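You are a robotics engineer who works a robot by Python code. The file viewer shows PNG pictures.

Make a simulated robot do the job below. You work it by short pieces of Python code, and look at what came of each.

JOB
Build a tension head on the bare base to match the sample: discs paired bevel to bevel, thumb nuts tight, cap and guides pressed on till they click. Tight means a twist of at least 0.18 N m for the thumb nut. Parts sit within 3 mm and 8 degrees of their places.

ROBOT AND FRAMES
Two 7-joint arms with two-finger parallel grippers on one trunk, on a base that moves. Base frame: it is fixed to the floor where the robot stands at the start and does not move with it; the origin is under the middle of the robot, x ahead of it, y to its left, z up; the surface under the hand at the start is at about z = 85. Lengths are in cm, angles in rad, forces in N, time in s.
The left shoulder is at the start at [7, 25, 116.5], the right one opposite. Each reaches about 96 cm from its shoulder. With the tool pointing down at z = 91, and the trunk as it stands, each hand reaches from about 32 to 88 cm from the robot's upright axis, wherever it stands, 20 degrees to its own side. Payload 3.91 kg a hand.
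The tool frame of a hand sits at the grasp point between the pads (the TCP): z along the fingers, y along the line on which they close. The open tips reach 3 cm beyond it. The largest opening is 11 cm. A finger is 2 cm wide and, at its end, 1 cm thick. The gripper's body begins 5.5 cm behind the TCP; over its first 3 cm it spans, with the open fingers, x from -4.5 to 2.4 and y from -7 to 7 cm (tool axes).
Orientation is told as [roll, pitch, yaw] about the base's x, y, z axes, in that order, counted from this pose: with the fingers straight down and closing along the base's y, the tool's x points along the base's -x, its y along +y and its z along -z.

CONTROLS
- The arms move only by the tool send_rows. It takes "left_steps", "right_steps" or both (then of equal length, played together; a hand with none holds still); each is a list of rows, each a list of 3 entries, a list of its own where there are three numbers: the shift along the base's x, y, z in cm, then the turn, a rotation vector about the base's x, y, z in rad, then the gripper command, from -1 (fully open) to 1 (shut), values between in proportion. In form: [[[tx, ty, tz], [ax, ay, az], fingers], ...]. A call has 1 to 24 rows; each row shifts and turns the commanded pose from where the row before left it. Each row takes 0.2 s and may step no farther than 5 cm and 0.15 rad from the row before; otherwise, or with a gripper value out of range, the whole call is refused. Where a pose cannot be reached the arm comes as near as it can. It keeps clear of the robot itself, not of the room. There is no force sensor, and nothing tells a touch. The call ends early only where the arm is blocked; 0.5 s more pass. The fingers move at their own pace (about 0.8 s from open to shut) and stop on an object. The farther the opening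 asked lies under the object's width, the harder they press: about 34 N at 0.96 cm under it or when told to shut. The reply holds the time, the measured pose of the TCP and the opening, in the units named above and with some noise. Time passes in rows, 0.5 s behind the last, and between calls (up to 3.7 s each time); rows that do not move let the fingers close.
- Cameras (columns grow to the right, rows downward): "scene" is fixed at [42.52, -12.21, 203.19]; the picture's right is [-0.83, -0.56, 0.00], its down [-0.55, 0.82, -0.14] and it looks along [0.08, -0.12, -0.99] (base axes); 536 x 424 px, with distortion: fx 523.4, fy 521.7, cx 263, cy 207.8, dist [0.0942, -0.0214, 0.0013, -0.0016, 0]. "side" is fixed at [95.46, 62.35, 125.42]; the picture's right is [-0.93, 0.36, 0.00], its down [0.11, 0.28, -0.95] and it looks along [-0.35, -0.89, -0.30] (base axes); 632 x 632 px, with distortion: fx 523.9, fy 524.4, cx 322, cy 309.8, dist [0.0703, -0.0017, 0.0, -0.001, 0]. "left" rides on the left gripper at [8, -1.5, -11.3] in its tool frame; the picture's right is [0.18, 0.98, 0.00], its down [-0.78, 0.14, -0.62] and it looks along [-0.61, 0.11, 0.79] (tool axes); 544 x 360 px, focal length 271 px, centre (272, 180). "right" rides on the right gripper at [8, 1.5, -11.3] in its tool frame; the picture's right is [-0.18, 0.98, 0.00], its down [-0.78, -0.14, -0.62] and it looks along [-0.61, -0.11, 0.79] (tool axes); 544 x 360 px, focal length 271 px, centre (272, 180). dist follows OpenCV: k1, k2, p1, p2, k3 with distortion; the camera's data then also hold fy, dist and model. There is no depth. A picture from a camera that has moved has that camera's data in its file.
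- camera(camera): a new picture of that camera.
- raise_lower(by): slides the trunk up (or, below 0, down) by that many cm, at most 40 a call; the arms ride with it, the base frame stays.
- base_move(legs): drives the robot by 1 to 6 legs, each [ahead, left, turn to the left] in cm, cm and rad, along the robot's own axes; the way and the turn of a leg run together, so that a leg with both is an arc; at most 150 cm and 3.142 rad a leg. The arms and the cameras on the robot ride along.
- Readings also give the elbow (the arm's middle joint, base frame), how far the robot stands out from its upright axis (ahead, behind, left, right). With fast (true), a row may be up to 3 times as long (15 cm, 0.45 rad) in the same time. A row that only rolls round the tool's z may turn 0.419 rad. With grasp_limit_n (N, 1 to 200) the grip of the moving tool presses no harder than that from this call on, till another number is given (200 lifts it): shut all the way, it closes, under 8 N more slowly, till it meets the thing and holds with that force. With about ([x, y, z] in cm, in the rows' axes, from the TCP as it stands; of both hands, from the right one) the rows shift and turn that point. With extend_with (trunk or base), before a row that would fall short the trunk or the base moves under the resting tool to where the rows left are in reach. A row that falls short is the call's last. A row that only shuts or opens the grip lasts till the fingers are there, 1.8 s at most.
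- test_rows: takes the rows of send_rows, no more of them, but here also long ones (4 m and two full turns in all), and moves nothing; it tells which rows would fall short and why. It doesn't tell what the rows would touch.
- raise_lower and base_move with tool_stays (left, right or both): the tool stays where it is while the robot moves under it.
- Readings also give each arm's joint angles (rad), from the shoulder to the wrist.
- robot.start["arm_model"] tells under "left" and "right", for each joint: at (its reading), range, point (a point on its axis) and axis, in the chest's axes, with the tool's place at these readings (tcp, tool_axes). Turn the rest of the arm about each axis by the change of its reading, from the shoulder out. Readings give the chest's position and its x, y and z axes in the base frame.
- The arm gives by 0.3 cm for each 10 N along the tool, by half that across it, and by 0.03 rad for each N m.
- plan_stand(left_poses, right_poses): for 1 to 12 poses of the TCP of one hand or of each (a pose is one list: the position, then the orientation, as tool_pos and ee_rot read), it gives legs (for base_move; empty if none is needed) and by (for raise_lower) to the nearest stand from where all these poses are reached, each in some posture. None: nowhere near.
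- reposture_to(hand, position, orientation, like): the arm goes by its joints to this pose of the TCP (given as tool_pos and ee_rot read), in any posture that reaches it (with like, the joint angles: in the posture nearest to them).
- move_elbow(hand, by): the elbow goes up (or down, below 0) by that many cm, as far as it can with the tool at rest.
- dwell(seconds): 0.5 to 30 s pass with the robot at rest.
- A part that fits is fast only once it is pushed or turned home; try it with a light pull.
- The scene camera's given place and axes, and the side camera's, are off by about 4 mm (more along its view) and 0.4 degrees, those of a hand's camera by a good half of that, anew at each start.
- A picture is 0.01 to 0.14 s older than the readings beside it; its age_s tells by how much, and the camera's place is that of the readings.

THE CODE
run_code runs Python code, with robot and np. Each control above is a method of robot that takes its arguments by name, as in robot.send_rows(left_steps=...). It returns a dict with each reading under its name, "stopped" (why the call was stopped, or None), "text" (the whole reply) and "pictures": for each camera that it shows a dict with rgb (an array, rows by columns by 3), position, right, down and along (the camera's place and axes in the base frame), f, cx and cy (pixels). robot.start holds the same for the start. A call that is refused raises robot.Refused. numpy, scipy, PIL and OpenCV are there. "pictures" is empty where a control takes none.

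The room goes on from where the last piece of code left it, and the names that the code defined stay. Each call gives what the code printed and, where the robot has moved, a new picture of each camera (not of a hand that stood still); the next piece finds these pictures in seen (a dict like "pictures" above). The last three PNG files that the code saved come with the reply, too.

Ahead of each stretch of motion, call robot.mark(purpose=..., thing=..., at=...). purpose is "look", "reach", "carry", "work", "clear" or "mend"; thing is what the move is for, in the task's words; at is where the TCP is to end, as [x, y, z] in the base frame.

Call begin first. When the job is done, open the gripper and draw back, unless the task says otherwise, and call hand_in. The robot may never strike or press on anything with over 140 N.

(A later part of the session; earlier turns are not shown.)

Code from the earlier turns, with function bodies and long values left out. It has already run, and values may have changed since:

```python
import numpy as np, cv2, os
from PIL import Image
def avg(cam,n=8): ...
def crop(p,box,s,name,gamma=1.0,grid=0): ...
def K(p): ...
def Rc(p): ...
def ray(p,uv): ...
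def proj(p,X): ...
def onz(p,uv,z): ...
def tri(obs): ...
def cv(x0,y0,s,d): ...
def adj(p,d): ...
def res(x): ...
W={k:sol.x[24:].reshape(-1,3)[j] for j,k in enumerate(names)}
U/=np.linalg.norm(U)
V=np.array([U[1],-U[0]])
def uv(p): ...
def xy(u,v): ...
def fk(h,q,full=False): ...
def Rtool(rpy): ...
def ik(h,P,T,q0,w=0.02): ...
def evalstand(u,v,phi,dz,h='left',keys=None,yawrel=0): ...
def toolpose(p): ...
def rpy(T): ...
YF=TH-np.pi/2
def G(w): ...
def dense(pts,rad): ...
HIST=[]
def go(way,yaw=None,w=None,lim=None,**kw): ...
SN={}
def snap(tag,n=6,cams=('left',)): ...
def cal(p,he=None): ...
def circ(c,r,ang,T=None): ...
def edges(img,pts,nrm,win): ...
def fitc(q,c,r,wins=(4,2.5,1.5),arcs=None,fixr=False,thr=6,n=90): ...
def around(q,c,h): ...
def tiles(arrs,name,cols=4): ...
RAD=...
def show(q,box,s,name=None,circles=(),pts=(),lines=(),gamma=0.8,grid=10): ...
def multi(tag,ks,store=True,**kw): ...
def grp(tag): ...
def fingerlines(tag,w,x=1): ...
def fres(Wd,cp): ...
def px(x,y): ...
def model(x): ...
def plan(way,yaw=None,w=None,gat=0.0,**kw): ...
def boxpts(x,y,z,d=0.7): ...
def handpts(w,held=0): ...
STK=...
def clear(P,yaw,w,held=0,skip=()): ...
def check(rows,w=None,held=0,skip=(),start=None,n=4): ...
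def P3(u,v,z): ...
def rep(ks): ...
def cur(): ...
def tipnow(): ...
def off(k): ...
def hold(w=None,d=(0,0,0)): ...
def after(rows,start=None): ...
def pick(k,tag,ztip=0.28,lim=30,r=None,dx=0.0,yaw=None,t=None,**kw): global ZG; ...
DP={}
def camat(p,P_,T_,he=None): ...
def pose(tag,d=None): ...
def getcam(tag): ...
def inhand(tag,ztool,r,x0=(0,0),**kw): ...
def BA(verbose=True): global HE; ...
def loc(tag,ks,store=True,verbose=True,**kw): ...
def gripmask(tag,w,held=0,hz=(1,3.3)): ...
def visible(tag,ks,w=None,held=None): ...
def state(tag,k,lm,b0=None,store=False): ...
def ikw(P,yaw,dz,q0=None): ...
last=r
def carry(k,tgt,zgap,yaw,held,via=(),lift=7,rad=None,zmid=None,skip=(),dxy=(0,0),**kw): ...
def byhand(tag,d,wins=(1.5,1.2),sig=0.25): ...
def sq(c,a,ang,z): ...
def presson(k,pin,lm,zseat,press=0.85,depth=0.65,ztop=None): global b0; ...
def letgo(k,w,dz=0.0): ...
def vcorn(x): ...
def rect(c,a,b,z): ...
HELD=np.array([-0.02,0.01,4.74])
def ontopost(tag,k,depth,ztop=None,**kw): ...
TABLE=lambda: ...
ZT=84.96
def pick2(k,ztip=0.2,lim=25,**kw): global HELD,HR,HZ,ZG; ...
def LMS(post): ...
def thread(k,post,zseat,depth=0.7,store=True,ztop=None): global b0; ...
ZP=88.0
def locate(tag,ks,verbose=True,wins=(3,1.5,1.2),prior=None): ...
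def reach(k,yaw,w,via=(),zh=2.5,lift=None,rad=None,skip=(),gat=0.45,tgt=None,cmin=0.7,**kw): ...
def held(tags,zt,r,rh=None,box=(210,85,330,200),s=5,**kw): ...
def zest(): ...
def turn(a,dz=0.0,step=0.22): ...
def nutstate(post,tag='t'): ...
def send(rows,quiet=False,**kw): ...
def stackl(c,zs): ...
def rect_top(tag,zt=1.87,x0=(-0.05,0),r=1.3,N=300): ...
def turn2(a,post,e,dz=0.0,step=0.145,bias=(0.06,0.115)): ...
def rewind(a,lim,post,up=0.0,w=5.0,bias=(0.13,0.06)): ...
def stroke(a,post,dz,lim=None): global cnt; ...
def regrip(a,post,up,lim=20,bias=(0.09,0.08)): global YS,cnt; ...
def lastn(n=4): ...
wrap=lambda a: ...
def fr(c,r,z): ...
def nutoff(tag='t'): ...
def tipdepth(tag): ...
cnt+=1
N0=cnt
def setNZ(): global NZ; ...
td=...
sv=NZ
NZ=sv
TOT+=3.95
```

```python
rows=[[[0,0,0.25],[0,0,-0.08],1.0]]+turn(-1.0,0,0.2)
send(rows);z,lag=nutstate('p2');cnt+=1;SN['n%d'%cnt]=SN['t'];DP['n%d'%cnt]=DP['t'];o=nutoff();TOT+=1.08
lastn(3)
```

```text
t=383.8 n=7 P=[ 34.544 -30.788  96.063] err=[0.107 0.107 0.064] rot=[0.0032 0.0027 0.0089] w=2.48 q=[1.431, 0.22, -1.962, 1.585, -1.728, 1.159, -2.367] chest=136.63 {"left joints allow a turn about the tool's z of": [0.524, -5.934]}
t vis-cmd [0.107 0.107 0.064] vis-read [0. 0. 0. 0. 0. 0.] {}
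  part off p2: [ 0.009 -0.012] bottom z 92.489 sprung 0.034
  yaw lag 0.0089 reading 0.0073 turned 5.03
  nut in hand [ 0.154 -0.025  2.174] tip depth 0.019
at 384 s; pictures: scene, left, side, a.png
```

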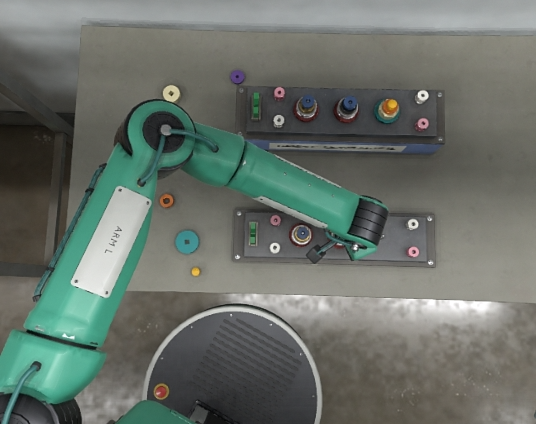

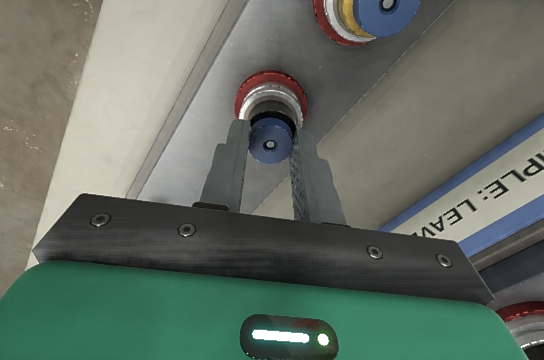

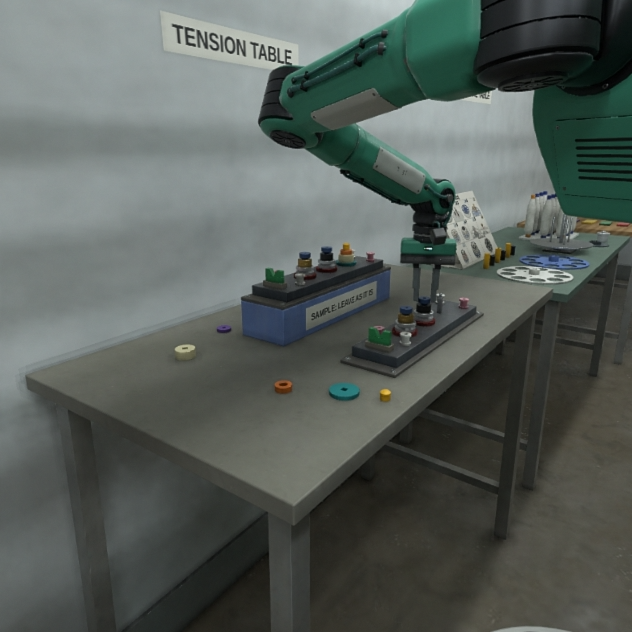

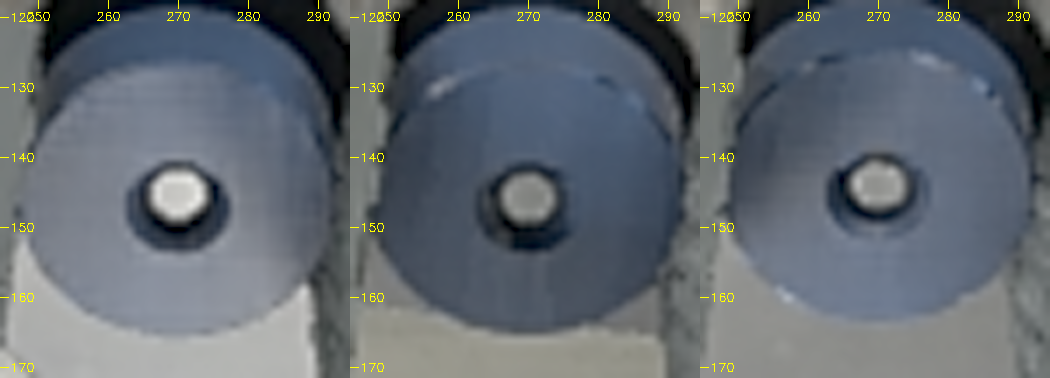

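```python
wr=lambda a:(a+np.pi)%(2*np.pi)-np.pi
for i,hh in enumerate(HIST):
    p,y,P_,T_,tp,er,qq,w=hh
    if (np.linalg.norm(p[:2]-W['p1'][:2])<0.6 or np.linalg.norm(p[:2]-W['p2'][:2])<0.6):
        print(i,'p1' if np.linalg.norm(p[:2]-W['p1'][:2])<0.6 else 'p2',round(p[2],2),'yaw',round(y-YF,2),'lag cam',round(wr(rpy(T_)[2]-y),4),'read',round(wr(er[2]-y),4),'dz',round(P_[2]-p[2],2),'w',w)
```

```text
47 p1 98.32 yaw 0.0 lag cam 0.003 read 0.0033 dz 0.22 w 5.09
48 p1 95.74 yaw 0.0 lag cam 0.0012 read 0.0013 dz 0.03 w 5.09
49 p1 91.0 yaw 0.0 lag cam 0.0026 read 0.0023 dz 0.28 w 5.09
50 p1 91.0 yaw 0.0 lag cam 0.0053 read 0.0023 dz 0.09 w 6.58
53 p1 98.03 yaw 0.0 lag cam 0.0024 read 0.0013 dz 0.14 w 4.11
54 p1 95.7 yaw 0.0 lag cam 0.0017 read 0.0013 dz 0.1 w 4.11
55 p1 91.85 yaw 0.0 lag cam 0.0008 read -0.0007 dz 0.15 w 4.11
56 p1 91.85 yaw 0.0 lag cam 0.0035 read -0.0007 dz 0.13 w 5.58
59 p1 98.08 yaw 0.0 lag cam 0.0022 read 0.0003 dz 0.04 w 4.1
60 p1 95.83 yaw 0.0 lag cam 0.0041 read 0.0003 dz -0.03 w 4.1
61 p1 92.92 yaw 0.0 lag cam 0.0028 read 0.0003 dz -0.04 w 4.1
62 p1 92.92 yaw 0.0 lag cam 0.0032 read 0.0003 dz 0.01 w 5.58
65 p1 98.21 yaw 0.0 lag cam 0.0018 read -0.0007 dz -0.06 w 3.05
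66 p1 96.03 yaw 0.0 lag cam 0.0021 read 0.0003 dz -0.04 w 3.05
67 p1 93.96 yaw 0.0 lag cam 0.0002 read 0.0003 dz 0.11 w 3.05
68 p1 93.96 yaw 0.0 lag cam 0.0014 read 0.0003 dz -0.17 w 4.61
71 p1 98.24 yaw 0.0 lag cam 0.0017 read 0.0003 dz -0.08 w 3.11
72 p1 95.98 yaw 0.0 lag cam 0.0017 read -0.0007 dz 0.01 w 3.11
73 p1 94.63 yaw 0.0 lag cam 0.0001 read -0.0007 dz 0.05 w 3.11
74 p1 94.63 yaw 0.0 lag cam 0.0014 read 0.0023 dz 0.04 w 4.6
77 p1 99.04 yaw 3.7 lag cam 0.0012 read 0.0023 dz -0.1 w 2.48
78 p1 96.26 yaw 3.7 lag cam -0.0014 read -0.0027 dz 0.02 w 2.48
79 p1 96.04 yaw 3.7 lag cam 0.0009 read -0.0027 dz -0.04 w 2.48
80 p1 95.49 yaw 3.7 lag cam -0.001 read -0.0017 dz 0.25 w 2.48
81 p1 95.49 yaw 1.1 lag cam 0.0034 read 0.0023 dz 0.18 w 2.48
82 p1 95.44 yaw -1.45 lag cam 0.0065 read 0.0053 dz 0.24 w 2.48
83 p1 95.62 yaw 3.65 lag cam 0.0056 read 0.0023 dz 0.11 w 2.49
84 p1 95.42 yaw 1.05 lag cam -0.0056 read -0.0037 dz 0.14 w 2.48
85 p1 95.27 yaw -0.2 lag cam 0.0031 read 0.0023 dz 0.28 w 2.47
86 p1 95.27 yaw -1.5 lag cam -0.0037 read -0.0047 dz 0.22 w 2.47
87 p1 95.44 yaw 3.6 lag cam -0.0006 read -0.0007 dz -0.02 w 2.47
88 p1 95.29 yaw 2.0 lag cam 0.0026 read 0.0003 dz 0.12 w 2.47
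89 p1 95.24 yaw 0.3 lag cam 0.0012 read -0.0017 dz 0.16 w 2.47
90 p1 95.18 yaw -1.5 lag cam 0.0008 read -0.0027 dz 0.1 w 2.47
91 p1 95.42 yaw 3.6 lag cam -0.0008 read -0.0027 dz -0.05 w 2.47
92 p1 95.22 yaw 1.05 lag cam 0.0107 read 0.0083 dz 0.32 w 2.47
93 p1 95.22 yaw 0.45 lag cam 0.0066 read 0.0043 dz 0.21 w 2.47
94 p1 95.17 yaw -1.5 lag cam 0.0061 read 0.0043 dz 0.02 w 2.47
95 p1 95.33 yaw 3.6 lag cam 0.0028 read 0.0033 dz -0.04 w 2.49
96 p1 95.15 yaw 1.8 lag cam -0.0016 read -0.0027 dz 0.05 w 2.48
97 p1 95.05 yaw 0.15 lag cam -0.0007 read -0.0017 dz 0.19 w 2.48
98 p1 95.05 yaw -1.5 lag cam 0.0025 read 0.0013 dz 0.2 w 2.47
99 p1 95.22 yaw 3.6 lag cam 0.0064 read 0.0043 dz 0.02 w 2.49
100 p1 95.02 yaw 1.05 lag cam 0.0037 read 0.0013 dz 0.22 w 2.5
101 p1 95.49 yaw 0.5 lag cam 0.0086 read 0.0093 dz -0.16 w 2.49
102 p1 95.37 yaw 0.5 lag cam -0.0007 read -0.0017 dz 0.02 w 4.4
105 p2 98.11 yaw 0.0 lag cam -0.0027 read -0.0027 dz -0.07 w 5.04
106 p2 95.87 yaw 0.0 lag cam 0.0003 read -0.0027 dz -0.05 w 5.04
107 p2 91.12 yaw 0.0 lag cam -0.0016 read -0.0027 dz 0.14 w 5.04
108 p2 91.12 yaw 0.0 lag cam -0.0018 read -0.0027 dz 0.01 w 6.35
111 p2 98.09 yaw 0.0 lag cam -0.0018 read -0.0017 dz 0.17 w 4.05
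112 p2 95.75 yaw 0.0 lag cam -0.0003 read -0.0017 dz 0.06 w 4.05
113 p2 91.87 yaw 0.0 lag cam -0.0005 read 0.0003 dz 0.05 w 4.07
114 p2 91.87 yaw 0.0 lag cam -0.0004 read 0.0003 dz -0.01 w 5.58
117 p2 98.14 yaw 0.0 lag cam -0.0022 read -0.0017 dz -0.13 w 4.03
118 p2 95.92 yaw 0.0 lag cam -0.0 read -0.0017 dz 0.03 w 4.03
119 p2 92.85 yaw 0.0 lag cam -0.0009 read -0.0017 dz 0.1 w 4.03
120 p2 92.85 yaw 0.0 lag cam -0.0013 read -0.0027 dz 0.1 w 5.64
123 p2 98.33 yaw 0.0 lag cam -0.0008 read -0.0027 dz 0.19 w 3.06
124 p2 95.95 yaw 0.0 lag cam -0.001 read -0.0037 dz 0.04 w 3.06
125 p2 93.87 yaw 0.0 lag cam -0.0012 read -0.0027 dz 0.16 w 3.06
126 p2 93.87 yaw 0.0 lag cam -0.0022 read -0.0017 dz 0.04 w 4.59
129 p2 98.32 yaw 3.25 lag cam 0.0031 read 0.0013 dz -0.02 w 2.49
130 p2 95.75 yaw 3.25 lag cam -0.0006 read -0.0007 dz 0.31 w 2.49
131 p2 95.75 yaw -1.5 lag cam 0.0034 read 0.0003 dz 0.2 w 2.49
132 p2 95.75 yaw 4.25 lag cam 0.004 read 0.0015 dz 0.02 w 2.5
133 p2 95.75 yaw -1.5 lag cam 0.005 read 0.0043 dz -0.14 w 2.44
134 p2 95.75 yaw 4.1 lag cam 0.0085 read 0.0053 dz -0.09 w 2.44
135 p2 95.75 yaw -1.5 lag cam 0.0032 read 0.0023 dz 0.02 w 2.44
136 p2 95.75 yaw 4.1 lag cam 0.0057 read 0.0053 dz 0.11 w 2.49
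137 p2 95.75 yaw -1.5 lag cam 0.0007 read 0.0003 dz 0.0 w 2.48
138 p2 95.75 yaw 3.9 lag cam 0.0103 read 0.0093 dz 0.07 w 2.49
139 p2 95.75 yaw -0.05 lag cam 0.0071 read 0.0073 dz -0.0 w 2.48
140 p2 96.0 yaw -1.13 lag cam 0.0089 read 0.0073 dz 0.06 w 2.48
at 384 s; pictures: none, as the robot has not moved
```

```python
def bestviews(k,n=6):
    o=[]
    for tag,q0 in SN.items():
        try:
            if q0['rgb'].shape[:2]!=(360,544): continue
            q=getcam(tag);d=W[k]-q['position']
            if d@q['along']<3: continue
            x=proj(q,W[k][None])[0]
            if 20<x[0]<524 and 15<x[1]<195: o.append((round(float(d@q['along']),1),tag,x.round(0).tolist()))
        except Exception as e: pass
    return sorted(o)[:n]
for k in ['teal','cream','p3','cap','orange']: print(k,bestviews(k,10))
```

```text
teal []
cream []
p3 []
cap []
orange []
at 384 s; pictures: none, as the robot has not moved
```

```python
print(list(SN.keys()))
q=getcam('nut1_h');print(q['rgb'].shape, proj(q,W['teal'][None]))
```

```text
['start', 'stand', 'pinkF_h', 'scene', 'side', 'right', 'right2', 'pinkF_g0', 'm1', 'm1_side', 'm1_scene', 'm2', 'm2_side', 'pinkF_g1', 'pinkF_c', 'pinkF_a', 't', 'pinkF_b', 'pinkF_d', 't_side', 'whiteF_h', 'whiteF_g', 'whiteF_c', 'up', 'up_side', 'up_scene', 'whiteN_h', 'whiteN_g', 'whiteN_c', 'whiteN_s', 'pinkN_h', 'pinkN_g', 'pinkN_c', 'green_h', 'green_g', 'green_c', 'v1', 'red1_h', 'red1_g', 'red1_c', 'red1_s', 'red1_r', 'discU2_h', 'discU2_g', 'discU2_c', 'discD2_h', 'discD2_g', 'discD2_c', 'brass2_h', 'brass2_g', 'brass2_c', 'brass1_h', 'brass1_g', 'brass1_c', 'nut1_h', 'nut1_g', 'nut1_c', 'n1', 'n2', 'n3', 'n4', 'n5', 'n6', 'n7', 'n8', 'n9', 'n10', 'n11', 'n12', 'n13', 'n14', 'n15', 'n16', 'n17', 'n18', 'n19', 'n20', 'n21', 'red2_h', 'red2_g',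 'red2_c', 'discU1_h', 'discU1_g', 'discU1_c', 'discD1_h', 'discD1_g', 'discD1_c', 'black_h', 'black_g', 'black_c', 'nut2_h', 'nut2_g', 'nut2_c', 'n22', 'n23', 'n24', 'n25', 'n26', 'n27', 'n28', 'n29', 'n30', 'n31', 'n32']
(360, 544, 3) [140.44491575  60.61891934]
at 384 s; pictures: none, as the robot has not moved
```

```python
def bestviews(k,n=6):
    o=[]
    for tag,q0 in SN.items():
        if grp(tag)!='left' or tag=='t': continue
        try: q=getcam(tag)
        except Exception as e: continue
        d=W[k]-q['position']
        if d@q['along']<3: continue
        x=proj(q,W[k])
        if 20<x[0]<524 and 15<x[1]<195: o.append((round(float(np.linalg.norm(d)),1),tag,x.round(0).tolist()))
    return sorted(o)[:n]
for k in ['teal','cream','p3','cap','orange']: print(k,bestviews(k,10))
def rect(tag,c,half=1.3,px=300,gamma=0.7):
    # top-down view, picture right = -U, picture up = +V (as the scene camera)
    q=getcam(tag);g=np.linspace(-half,half,px);A,B=np.meshgrid(g,g)
    X=c+(-A[...,None])*np.r_[U[:2],0]+(-B[...,None])*np.r_[V[:2],0]
    m=proj(q,X.reshape(-1,3)).reshape(px,px,2).astype(np.float32)
    a=cv2.remap(np.asarray(q['rgb'],np.float32),m[...,0],m[...,1],cv2.INTER_CUBIC)
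    return np.ascontiguousarray((255*(np.clip(a,0,255)/255)**gamma).astype(np.uint8))
T=[rect(t[1],W['teal']) for t in bestviews('teal',4)];T2=[rect(t[1],W['cream']) for t in bestviews('cream',4)]
while len(T2)<4: T2.append(T2[0]*0)
while len(T)<4: T.append(T[0]*0)
Image.fromarray(np.vstack([np.hstack(T),np.hstack(T2)])).save('a.png')
```

```text
teal [(15.8, 'nut1_g', [122.0, 77.0]), (17.9, 'nut1_h', [140.0, 61.0]), (21.8, 'red1_g', [63.0, 184.0]), (23.7, 'red1_h', [81.0, 160.0]), (24.8, 'v1', [478.0, 121.0]), (27.9, 'green_c', [449.0, 100.0]), (30.7, 'pinkF_c', [523.0, 72.0]), (31.5, 'whiteF_c', [478.0, 142.0]), (35.8, 'n9', [502.0, 193.0]), (43.1, 'up', [412.0, 88.0])]
cream [(21.2, 'discD1_g', [48.0, 191.0]), (22.9, 'discD1_h', [71.0, 165.0]), (60.2, 'stand', [459.0, 91.0])]
p3 [(13.5, 'whiteN_s', [451.0, 158.0]), (17.6, 'whiteN_c', [397.0, 105.0]), (17.8, 'n31', [120.0, 122.0]), (19.3, 'n22', [396.0, 170.0]), (19.5, 'discD1_c', [136.0, 98.0]), (19.5, 'red2_c', [136.0, 99.0]), (19.6, 'discU1_c', [134.0, 99.0]), (19.8, 'black_c', [137.0, 97.0]), (20.1, 'pinkN_c', [360.0, 187.0]), (21.1, 'nut2_c', [384.0, 151.0])]
cap [(13.2, 'nut1_g', [263.0, 56.0]), (15.6, 'nut1_h', [264.0, 41.0]), (28.3, 'whiteF_c', [511.0, 66.0]), (34.5, 'n21', [513.0, 182.0]), (40.6, 'up', [423.0, 31.0])]
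orange [(18.5, 'brass1_g', [376.0, 189.0]), (19.5, 'discU1_g', [112.0, 185.0]), (19.9, 'brass1_h', [365.0, 165.0]), (21.5, 'discU1_h', [129.0, 162.0]), (21.5, 'discU2_h', [509.0, 87.0]), (33.9, 'green_c', [445.0, 192.0]), (36.1, 'pinkF_c', [502.0, 174.0]), (48.2, 'up', [413.0, 151.0]), (58.6, 'start', [85.0, 61.0])]
at 384 s; pictures: a.png
```

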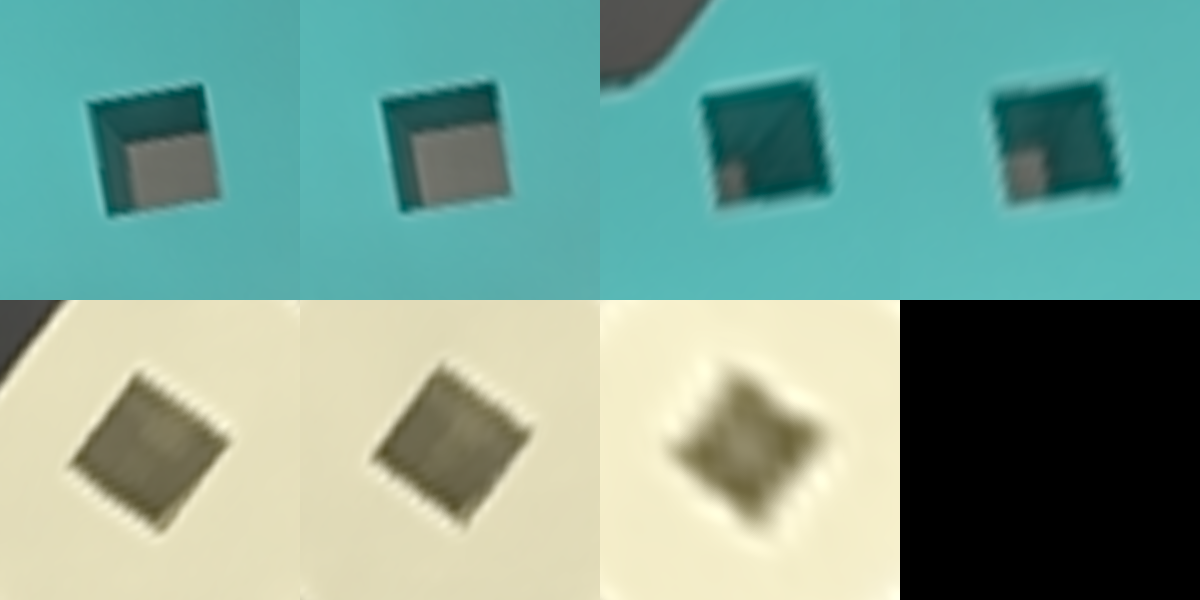

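```python
from scipy.optimize import minimize
from scipy.ndimage import map_coordinates,gaussian_filter
def fitsq(tag,c,ang0,a0=1.0,half=1.2,px=240):
    im=rect(tag,c,half,px,1.0).astype(float).mean(2);im=gaussian_filter(im,1.5);k=(px-1)/(2*half)
    t=np.linspace(-0.38,0.38,15)
    def cost(x):
        cx,cy,an,a=x;s=0
        for i in range(4):
            n=np.array([np.cos(an+i*np.pi/2),np.sin(an+i*np.pi/2)]);e=np.array([-n[1],n[0]])
            p=np.array([cx,cy])+n*a/2+t[:,None]*a*e
            f=lambda p:map_coordinates(im,[(half-p[:,1])*k,(p[:,0]+half)*k],order=1)
            s+=np.sqrt(abs((f(p+0.04*n)-f(p-0.04*n)).mean()))
        return -s
    best=min((minimize(cost,[dx,dy,ang0,a0],method='Nelder-Mead',options=dict(initial_simplex=np.array([dx,dy,ang0,a0])+np.vstack([np.zeros(4),np.diag([.05,.05,.08,.05])]),xatol=1e-4,fatol=1e-4)) for dx in(-.08,0,.08) for dy in(-.08,0,.08)),key=lambda r:r.fun)
    cx,cy,an,a=best.x
    return dict(c=c-cx*np.r_[U[:2],0]+cy*np.r_[V[:2],0],ang=an,a=a,score=-best.fun)
for k,an,tags in [('teal',0.145,['nut1_g','nut1_h','red1_g','red1_h']),('cream',-0.63,['discD1_g','discD1_h'])]:
    for tag in tags:
        f=fitsq(tag,W[k],an);print(k,tag,uv(f['c']-W[k]).round(3),round(np.degrees(f['ang']),2),round(f['a'],3),round(f['score'],1))
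T=[]
for tag in ['whiteN_s','whiteN_c','n31','n22','nut2_c']:
    q=getcam(tag);x=proj(q,W['p3']-[0,0,2.2]);c=W['p3']
    a0=np.radians(32.34);L=[sq(c,0.85,a0,ZP),sq(c,0.85,a0,91.45)]
    T.append(show(q,(x[0]-36,x[1]-40,x[0]+36,x[1]+40),4,None,[(c,0.25)],lines=L,gamma=0.55,grid=0))
    T.append(show(q,(x[0]-36,x[1]-40,x[0]+36,x[1]+40),4,None,gamma=0.55,grid=0))
Image.fromarray(np.vstack([np.hstack(T[0::2]),np.hstack(T[1::2])])).save('a.png')
```

```text
teal nut1_g [-0.042 -0.006] 9.47 1.012 33.2
teal nut1_h [0.027 0.026] 9.08 1.002 32.6
teal red1_g [-0.142  0.067] 9.43 1.0 32.4
teal red1_h [-0.05   0.068] 9.02 0.984 30.6
cream discD1_g [ 0.004 -0.027] -36.0 1.015 41.4
cream discD1_h [-0.019  0.041] -36.15 1.014 40.2
at 384 s; pictures: a.png
```

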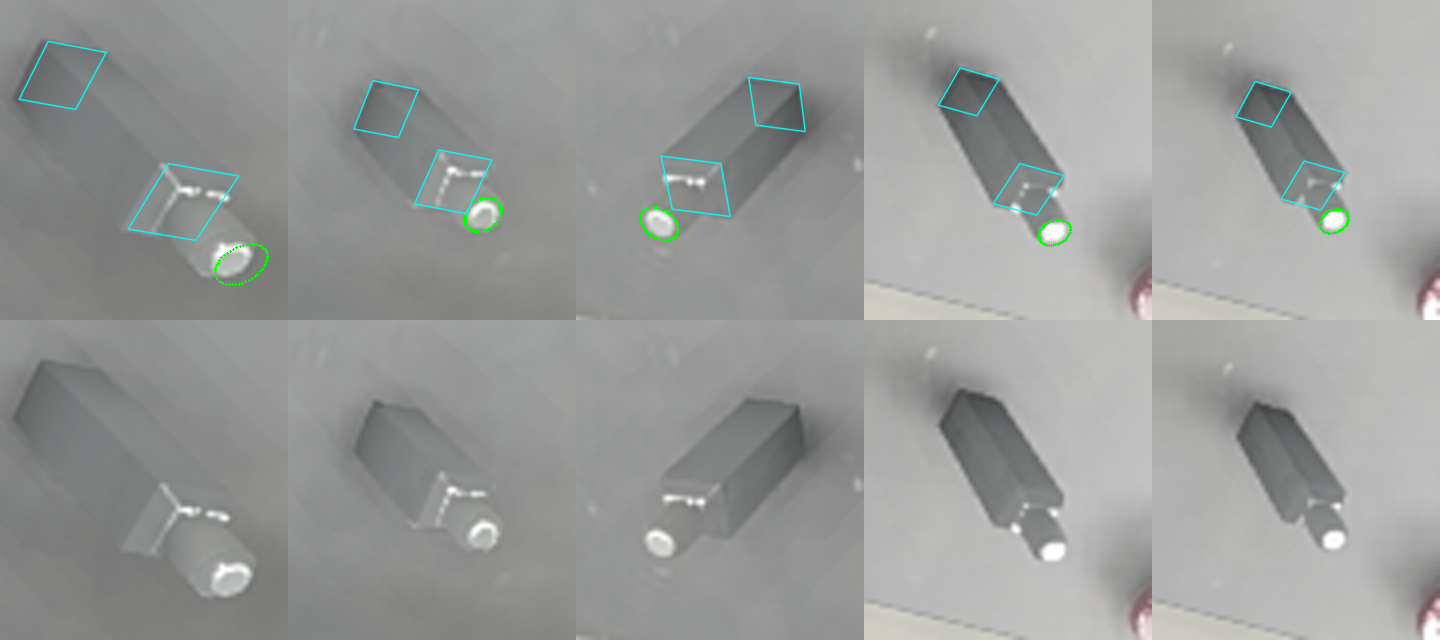

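```python
letgo('nut2',4.4)
hh=HIST[-1];print('lag after release',round(wr(rpy(hh[3])[2]-hh[1]),4),round(wr(hh[5][2]-hh[1]),4))
STK['p2t']=(1.6,93.6);HR=0
ok=reach('teal',YF+np.radians(9.25),8.0,lift=4.0,via=[P3(37,43,99.8)],skip=['p2','p2s','p2t'],gat=0.4)
print(ok)
if ok:
    tag='teal_h';z=zest();P_,T_=toolpose(SN[tag]);g=T_.T@(W['teal']-P_)
    f=inhand(tag,z-ZT-0.8,2.6,g[:2],wins=(2.5,1.5));print(g,f['t'],f['r'],f['rms'])
    s_=fitsq(tag,f['c'],0.16);print(np.degrees(s_['ang']),s_['a'],uv(s_['c']-f['c']))
    show(getcam(tag),(210,65,330,175),6,'a.png',[(f['c'],f['r'])],gamma=0.8)
```

```text
t=384.4 n=1 P=[ 34.442 -30.697  96.051] err=[0.004 0.198 0.053] rot=[0.0026 0.0066 0.009 ] w=4.4 q=[1.431, 0.218, -1.96, 1.583, -1.726, 1.161, -2.367] chest=136.63 {"left joints allow a turn about the tool's z of": [0.524, -5.934]}
lag after release 0.009 0.0063
clearance [('teal', 2.3), ('p1t', 3.3), ('vguide', 3.8), ('p1', 4.9)]
14 every row is in reach
t=388.3 n=14 P=[ 62.091 -11.177  90.838] err=[0.121 0.049 0.118] rot=[0.0014 0.003  0.0101] w=7.99 q=[1.306, 1.03, -2.136, 2.176, -2.208, 1.042, -1.133] chest=136.4 {"left joints allow a turn about the tool's z of": [2.094, -4.363]}
True
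[0.08602596 0.00231287 5.07728306] [ 0.00783046 -0.0911748   5.05797181] 2.5787127859261925 0.2054960074281621
8.825679500898659 1.0004153688520623 [0.00065387 0.03695659]
at 388 s; pictures: scene, left, side, a.png
```

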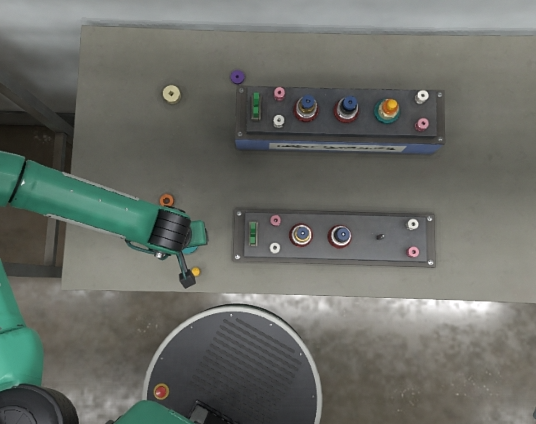

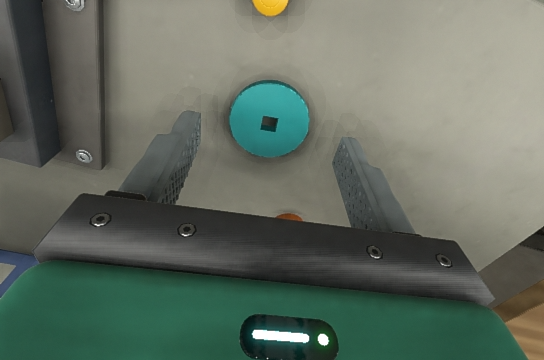

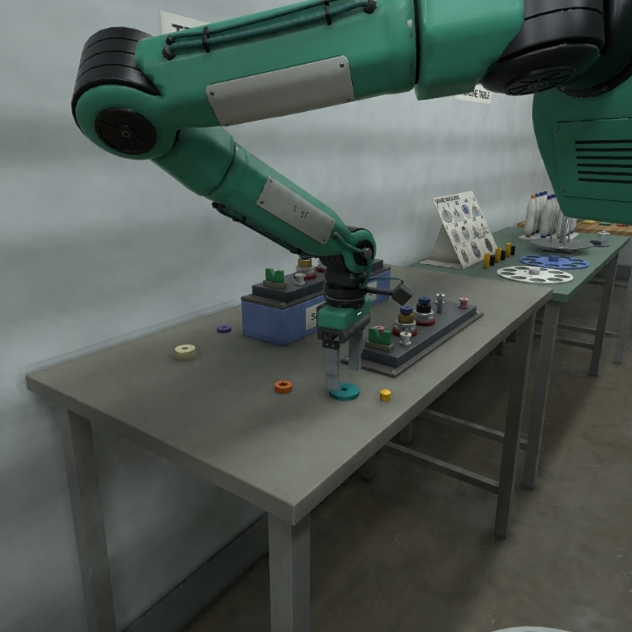

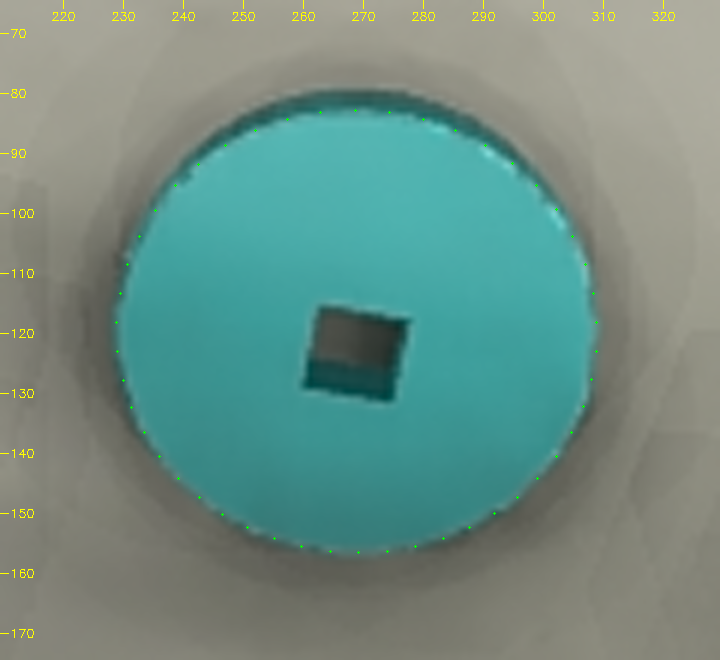

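```python
for i,hh in enumerate(HIST[:47]):
    p,y,P_,T_,tp,er,qq,w=hh
    print(i,uv(p).round(1),'cmd z',round(p[2],2),'z',round(P_[2],2),round(tp[2],2),'dz',round(P_[2]-p[2],2),'w',w,'yaw',round(y-YF,2))
print(last['text'])
```

```text
0 [68.4 86.5] cmd z 93.5 z 93.58 93.47 dz 0.08 w 4.5 yaw 0.0
1 [68.2 86.6] cmd z 88.29 z 89.87 89.71 dz 1.58 w 3.81 yaw 0.0
2 [68.2 86.6] cmd z 91.49 z 91.72 91.58 dz 0.23 w 5.98 yaw 0.0
3 [67.1 87. ] cmd z 88.3 z 88.5 88.28 dz 0.2 w 5.98 yaw 0.0
4 [67.1 86.9] cmd z 88.15 z 88.28 88.3 dz 0.12 w 2.11 yaw 0.0
5 [26.7 47.7] cmd z 97.05 z 97.15 97.07 dz 0.1 w 2.1 yaw 0.0
6 [26.7 47.6] cmd z 93.05 z 93.17 93.1 dz 0.12 w 2.1 yaw 0.0
7 [26.7 47.6] cmd z 91.75 z 91.84 91.8 dz 0.09 w 2.1 yaw 0.0
8 [26.7 47.6] cmd z 90.5 z 91.25 91.13 dz 0.75 w 2.1 yaw 0.0
9 [26.7 47.6] cmd z 90.0 z 91.22 91.11 dz 1.22 w 2.1 yaw 0.0
10 [26.7 47.6] cmd z 91.33 z 91.35 91.1 dz 0.02 w 2.11 yaw 0.0
11 [26.7 47.6] cmd z 91.13 z 91.35 91.13 dz 0.21 w 3.78 yaw 0.0
12 [64.5 81.4] cmd z 91.85 z 91.89 91.84 dz 0.04 w 5.61 yaw 0.0
13 [64.5 81.4] cmd z 88.18 z 88.36 88.23 dz 0.18 w 2.09 yaw 0.0
14 [26.7 41.6] cmd z 96.46 z 96.4 96.4 dz -0.06 w 2.09 yaw 0.0
15 [26.8 41.4] cmd z 92.3 z 92.29 92.2 dz -0.01 w 2.09 yaw 0.0
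16 [26.8 41.4] cmd z 90.36 z 91.19 91.15 dz 0.83 w 2.09 yaw 0.0
17 [26.8 41.4] cmd z 91.47 z 91.19 91.15 dz -0.28 w 2.09 yaw 0.0
18 [26.8 41.4] cmd z 91.22 z 91.34 91.22 dz 0.13 w 3.78 yaw 0.0
19 [69.5 52.6] cmd z 91.55 z 91.76 91.6 dz 0.21 w 5.62 yaw 0.0
20 [69.5 52.7] cmd z 88.07 z 88.22 87.98 dz 0.15 w 2.08 yaw 0.0
21 [-2.9 47.6] cmd z 96.44 z 96.48 96.45 dz 0.04 w 2.08 yaw 0.0
22 [-3.  47.6] cmd z 92.12 z 92.16 92.02 dz 0.04 w 2.08 yaw 0.0
23 [-3.  47.6] cmd z 90.29 z 91.05 91.09 dz 0.76 w 2.08 yaw 0.0
24 [-3.  47.6] cmd z 91.29 z 91.05 91.09 dz -0.24 w 2.08 yaw 0.0
25 [-3.  47.6] cmd z 91.04 z 91.12 91.04 dz 0.08 w 4.0 yaw 0.0
26 [67.7 40.1] cmd z 91.45 z 91.58 91.4 dz 0.13 w 5.6 yaw 0.0
27 [67.8 40.2] cmd z 88.14 z 88.16 88.13 dz 0.02 w 2.11 yaw 0.0
28 [-3.  41.5] cmd z 96.33 z 96.53 96.43 dz 0.2 w 2.1 yaw 0.0
29 [-3.  41.5] cmd z 92.16 z 92.21 92.15 dz 0.05 w 2.1 yaw 0.0
30 [-3.  41.5] cmd z 90.31 z 91.33 91.12 dz 1.02 w 2.1 yaw 0.0
31 [-3.  41.5] cmd z 91.43 z 91.33 91.12 dz -0.1 w 2.1 yaw 0.0
32 [-3.  41.5] cmd z 91.21 z 91.19 91.23 dz -0.02 w 4.01 yaw 0.0
33 [49.9 65.6] cmd z 93.65 z 93.67 93.48 dz 0.02 w 4.61 yaw 0.0
34 [50.  65.8] cmd z 89.52 z 89.6 89.63 dz 0.08 w 0.95 yaw -0.06
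35 [31.6 44.6] cmd z 96.8 z 96.77 96.67 dz -0.03 w 0.95 yaw -0.0
36 [31.6 44.6] cmd z 93.45 z 93.61 93.5 dz 0.16 w 0.95 yaw 0.01
37 [31.6 44.6] cmd z 91.65 z 92.68 92.43 dz 1.03 w 0.95 yaw 0.01
38 [31.6 44.6] cmd z 92.89 z 92.97 92.89 dz 0.08 w 0.95 yaw 0.01
39 [31.6 44.6] cmd z 93.29 z 93.29 93.23 dz 0.0 w 0.95 yaw 0.01
40 [31.6 44.6] cmd z 91.18 z 92.61 92.5 dz 1.43 w 0.96 yaw 0.01
41 [31.6 44.6] cmd z 92.71 z 92.85 92.64 dz 0.14 w 0.95 yaw 0.01
42 [31.6 44.6] cmd z 92.87 z 92.83 92.71 dz -0.04 w 0.95 yaw 0.01
43 [31.6 44.6] cmd z 92.44 z 92.52 92.47 dz 0.08 w 0.95 yaw 0.01
44 [31.6 44.6] cmd z 92.56 z 92.66 92.53 dz 0.11 w 2.86 yaw 0.01
45 [59.1 37.5] cmd z 90.67 z 90.77 90.76 dz 0.1 w 7.96 yaw 0.0
46 [59.  37.5] cmd z 88.02 z 88.21 88.18 dz 0.2 w 5.09 yaw 0.0
clock: 388.3
left_tool_pos: [62.14, -11.17, 90.78]
left_ee_rot: [0.0, 0.002, -0.835]
left_width: 7.99
left_joint angles: [1.306, 1.03, -2.136, 2.176, -2.208, 1.042, -1.133]
left_elbow: [91.25, -0.23, 129.55]
right_tool_pos: [2.87, -19.2, 141.95]
right_ee_rot: [0.002, 0.003, -1.477]
right_width: 10.99
right_joint angles: [-0.096, 2.197, 0.567, 2.142, -0.82, 1.55, -2.363]
right_elbow: [-24.52, 5.86, 160.47]
left joints allow a turn about the tool's z of: [2.094, -4.363]
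trunk travel left (down, up): [-80.0, 14.0]
robot x, y, heading: [30.87, 22.02, -1.474]
stands out: [44.3, 29.0, 66.5, 65.4]
chest position: [30.86, 21.92, 136.4]
chest axes: [[0.0932, -0.9956, -0.0025], [0.9957, 0.0932, 0.0], [0.0002, -0.0025, 1.0]]
at 388 s; pictures: none, as the robot has not moved
```

```python
w=pick2('teal',0.2)
if 4.8<w<5.4:
    ok=carry('teal','p3',1.6,YF,2.6,lift=10.5,via=[P3(36,44,100.3)],zmid=100.3,skip=['p3'])
    if ok:
        o=held(['teal_g','teal_c'],HELD[2]-0.8,2.6,box=(205,80,335,200))
        P_,T_,q=loc('teal_c',visible('teal_c',LMS('p3')),store=False)
        c=P_+T_@o[1,0];s_=fitsq('teal_c',c,0.0);print('hole angle',np.degrees(s_['ang']),s_['a'],T_.T@(s_['c']-P_))
```

```text
teal_h vis-cmd [0.136 0.166 0.103] vis-read [ 0.015  0.118 -0.015  0.    -0.    -0.   ] {'teal': [0.1, -0.0]}
teal in tool [ 0.007 -0.091  5.061] r 2.579 z 90.821 90.818
t=390.7 n=7 P=[ 62.071 -11.041  88.011] err=[ 0.174  0.24  -0.048] rot=[0.0022 0.0053 0.0102] w=5.04 q=[1.251, 0.995, -2.138, 2.117, -2.241, 1.004, -1.122] chest=136.39 {"left joints allow a turn about the tool's z of": [2.094, -4.363]}
ZG 88.12813686505001 w 5.04
clearance [('p2t', 3.5), ('p1t', 3.5), ('cap', 3.5), ('p2s', 4.1)]
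16 every row is in reach
t=394.9 n=16 P=[ 27.422 -35.305  97.599] err=[0.131 0.178 0.136] rot=[0.0054 0.0025 0.0133] w=5.04 q=[1.368, 0.047, -1.829, 1.319, -1.707, 1.267, -1.339] chest=136.56 {"left joints allow a turn about the tool's z of": [1.571, -4.363]}
teal_g [(array([-0.02 , -0.009,  2.368]), 2.59, 0.21)]
teal_c [(array([-0.028, -0.002,  2.368]), 2.589, 0.16)]
teal_c vis-cmd [0.097 0.171 0.054] vis-read [-0.034 -0.007 -0.082  0.    -0.001 -0.001] {'p2': [-0.2, 0.1], 'spFL': [0.0, 0.1], 'spNR': [0.1, -0.2]}
hole angle -0.022630085503052483 1.0043855269588091 [-0.0731493   0.01262463  2.36813011]
at 395 s; pictures: scene, left, side, a.png
```

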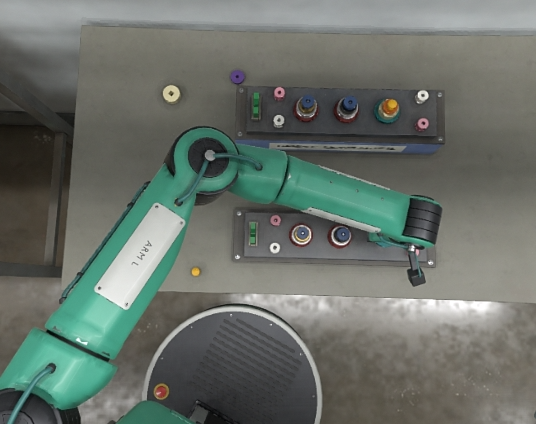

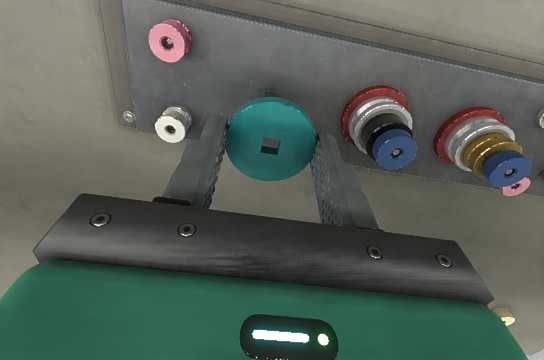

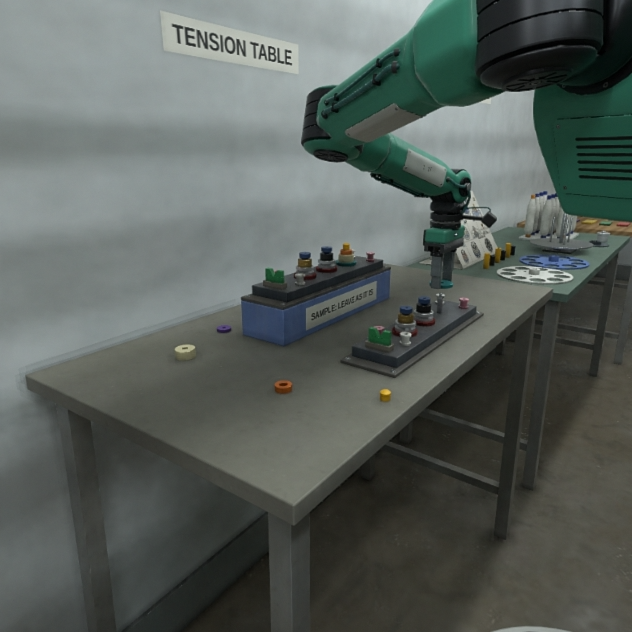

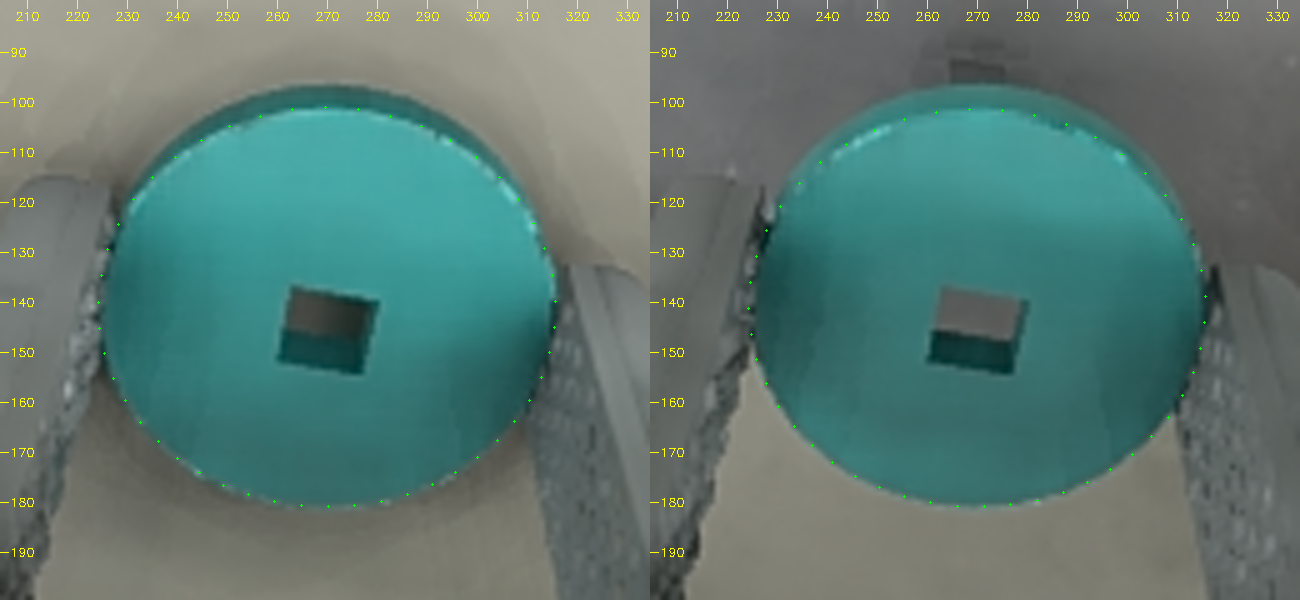

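```python
HELD[:2]=[-0.04,0.003]
ok=thread('teal','p3',ZP,depth=1.8)
print(ok)
```

```text
teal_c vis-cmd [0.097 0.171 0.054] vis-read [-0.034 -0.007 -0.082  0.    -0.001 -0.001] {'p2': [-0.2, 0.1], 'spFL': [0.0, 0.1], 'spNR': [0.1, -0.2]}
shift [-0.076 -0.017] -1.63
t=397.6 n=11 P=[ 27.213 -35.276  94.115] err=[-0.004  0.234  0.086] rot=[0.0066 0.0019 0.0111] w=5.04 q=[1.319, 0.024, -1.854, 1.26, -1.733, 1.229, -1.36] chest=136.56 {"left joints allow a turn about the tool's z of": [1.571, -4.887]}
t vis-cmd [0.024 0.144 0.075] vis-read [ 0.028 -0.09  -0.011  0.    -0.    -0.   ] {'p2': [-0.1, 0.1], 'spNR': [0.0, -0.0]}
  part off p3: [-0.075 -0.014] bottom z 90.935 sprung 0.021
t=399.1 n=6 P=[ 27.416 -35.521  91.189] err=[ 0.163 -0.025  0.135] rot=[0.005  0.0011 0.0116] w=5.04 q=[1.276, 0.009, -1.873, 1.206, -1.754, 1.192, -1.381] chest=136.56 {"left joints allow a turn about the tool's z of": [1.571, -4.887]}
t vis-cmd [0.076 0.094 0.08 ] vis-read [-0.087  0.118 -0.055  0.    -0.    -0.001] {'p2': [-0.0, 0.1], 'spNR': [0.0, -0.1]}
  part off p3: [-0.025  0.065] bottom z 87.966 sprung 0.026
True
at 399 s; pictures: scene, left, side
```

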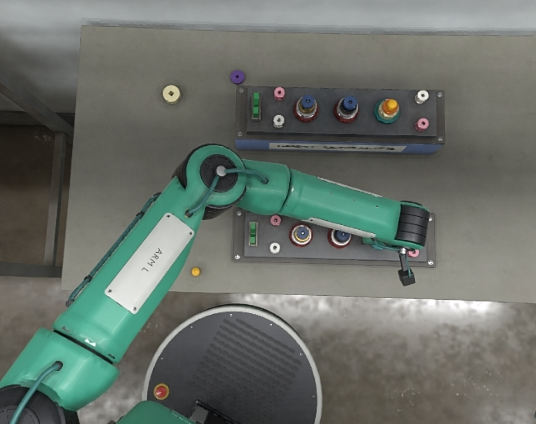

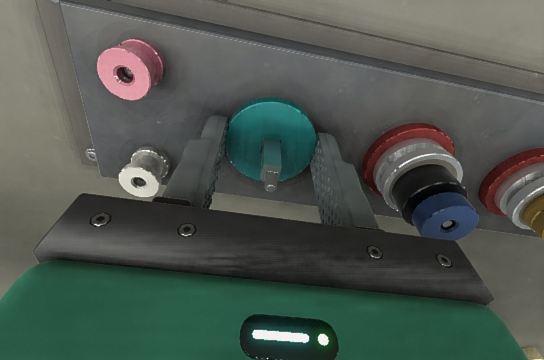

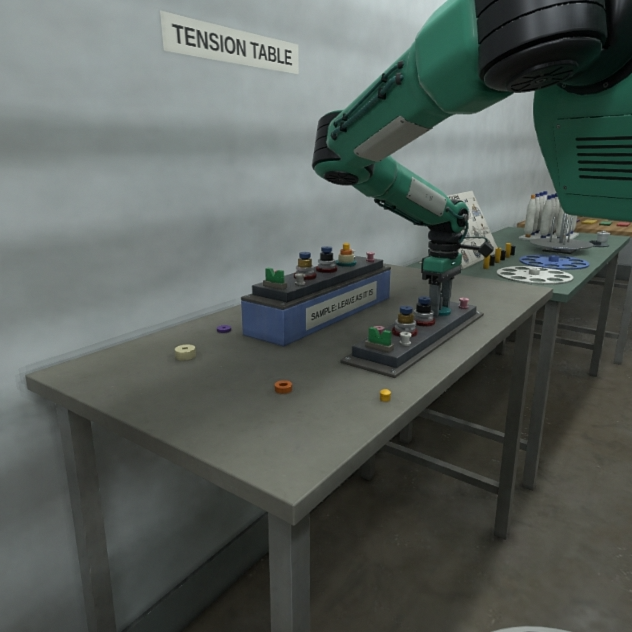

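```python
letgo('teal',6.3)
W['p3s']=W['p3'].copy();STK['p3s']=(2.6,88.85);HR=0
ok=reach('cream',YF+np.radians(53.9),6.8,lift=9.0,via=[P3(49,53,100.0)],skip=['p3s','plate'],gat=0.45,yspan=(0.3,1))
print(ok)
if ok:
    tag='cream_h';z=zest();P_,T_=toolpose(SN[tag]);g=T_.T@(W['cream']-P_)
    f=inhand(tag,z-ZT-1.8,2.0,g[:2],wins=(2.5,1.5));print(g,f['t'],f['r'],f['rms'])
    s_=fitsq(tag,f['c'],0.94);print(np.degrees(s_['ang']),s_['a'],uv(s_['c']-f['c']))
    show(getcam(tag),(210,65,330,175),6,'a.png',[(f['c'],f['r'])],gamma=1.0)
```

```text
t=399.9 n=1 P=[ 27.411 -35.293  91.123] err=[0.158 0.203 0.069] rot=[-0.0007  0.002   0.0122] w=6.33 q=[1.276, 0.014, -1.873, 1.213, -1.759, 1.185, -1.377] chest=136.56 {"left joints allow a turn about the tool's z of": [1.571, -4.887]}
clearance [('p2', 0.9), ('pinFR', 1.3), ('pinNR', 1.4), ('cream', 1.6)]
22 every row is in reach
t=405.4 n=22 P=[ 84.677 -37.284  90.991] err=[0.082 0.123 0.271] rot=[0.0029 0.0054 0.0046] w=6.84 q=[1.316, 0.88, -1.897, 1.138, -1.494, 1.028, -1.463] chest=136.45 {"left joints allow a turn about the tool's z of": [1.396, -4.538]}
True
[-0.00100686 -0.00669551  4.24185455] [ 0.107361   -0.01268212  4.1474031 ] 1.9303499202294114 0.16605540561297572
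53.30839571207475 1.0221040540481663 [0.03598015 0.00611581]
at 405 s; pictures: scene, left, side, a.png
```

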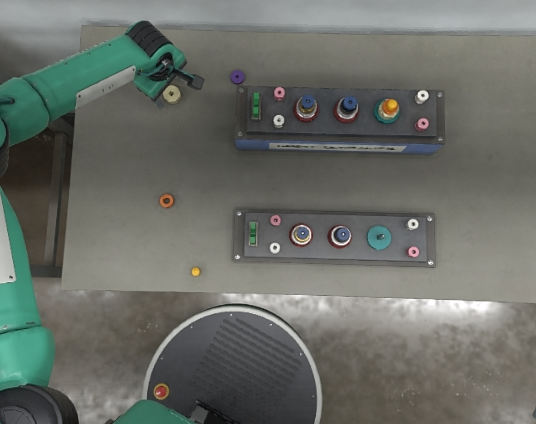

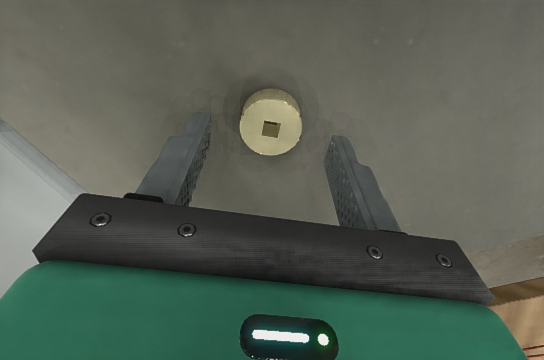

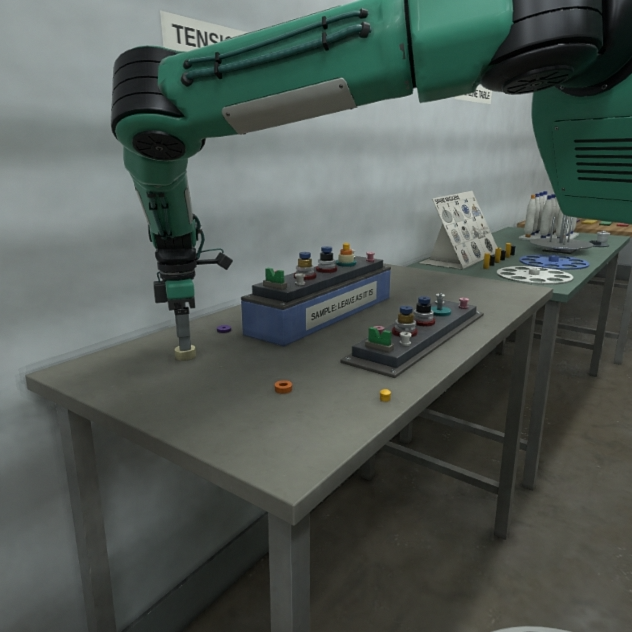

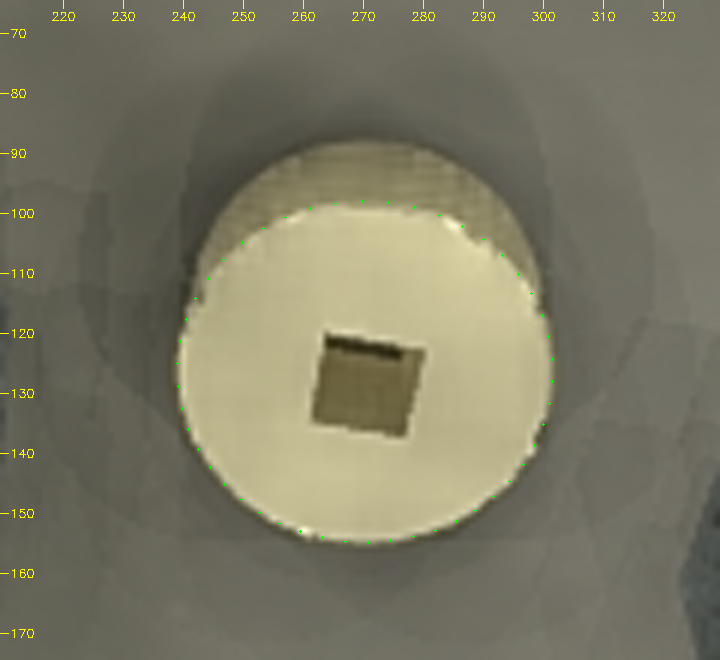

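```python
RAD['cream']=1.92
w=pick2('cream',0.4)
if 3.5<w<4.2:
    ok=carry('cream','p3',1.6,YF,1.92,lift=10.5,via=[P3(49,52,100.5)],zmid=100.5,skip=['p3'],yspan=(0.1,0.7))
    if ok:
        o=held(['cream_g','cream_c'],HELD[2]-1.8,1.92,box=(205,80,335,200))
        P_,T_,q=loc('cream_c',visible('cream_c',LMS('p3')),store=False)
        c=P_+T_@o[1,0];s_=fitsq('cream_c',c,0.0);print('hole angle',np.degrees(s_['ang']),s_['a'],T_.T@(s_['c']-P_))
```

```text
cream_h vis-cmd [0.128 0.117 0.291] vis-read [ 0.046 -0.006  0.021 -0.    -0.    -0.   ] {'cream': [-0.0, 0.0]}
cream in tool [ 0.081 -0.008  4.199] r 1.937 z 90.959 90.907
t=407.9 n=7 P=[ 84.495 -37.273  88.353] err=[-0.019  0.137  0.233] rot=[0.0008 0.0048 0.0126] w=3.74 q=[1.267, 0.848, -1.892, 1.087, -1.492, 0.991, -1.471] chest=136.45 {"left joints allow a turn about the tool's z of": [1.396, -4.538]}
ZG 88.32871449179345 w 3.74
clearance [('p2t', 3.7), ('p1t', 3.7), ('plinth', 3.8), ('p2s', 4.7)]
22 every row is in reach
t=413.3 n=22 P=[ 27.445 -35.481  97.724] err=[0.154 0.003 0.061] rot=[-0.0004  0.0019  0.0072] w=3.74 q=[1.389, 0.047, -1.843, 1.328, -1.688, 1.255, -1.339] chest=136.45 {"left joints allow a turn about the tool's z of": [1.571, -4.363]}
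cream_g [(array([-0.096, -0.005,  1.568]), 1.942, 0.21)]
cream_c [(array([-0.101,  0.005,  1.569]), 1.954, 0.26)]
cream_c vis-cmd [0.128 0.14  0.067] vis-read [-0.026  0.138  0.006  0.001 -0.001  0.   ] {'p2': [-0.5, -0.0], 'spFL': [0.2, 0.1], 'spFR': [0.1, 0.1], 'spNR': [0.0, -0.3]}
hole angle -0.7907412145644228 1.023972382231228 [-0.13197394  0.0057316   1.56864547]
at 413 s; pictures: scene, left, side, a.png
```

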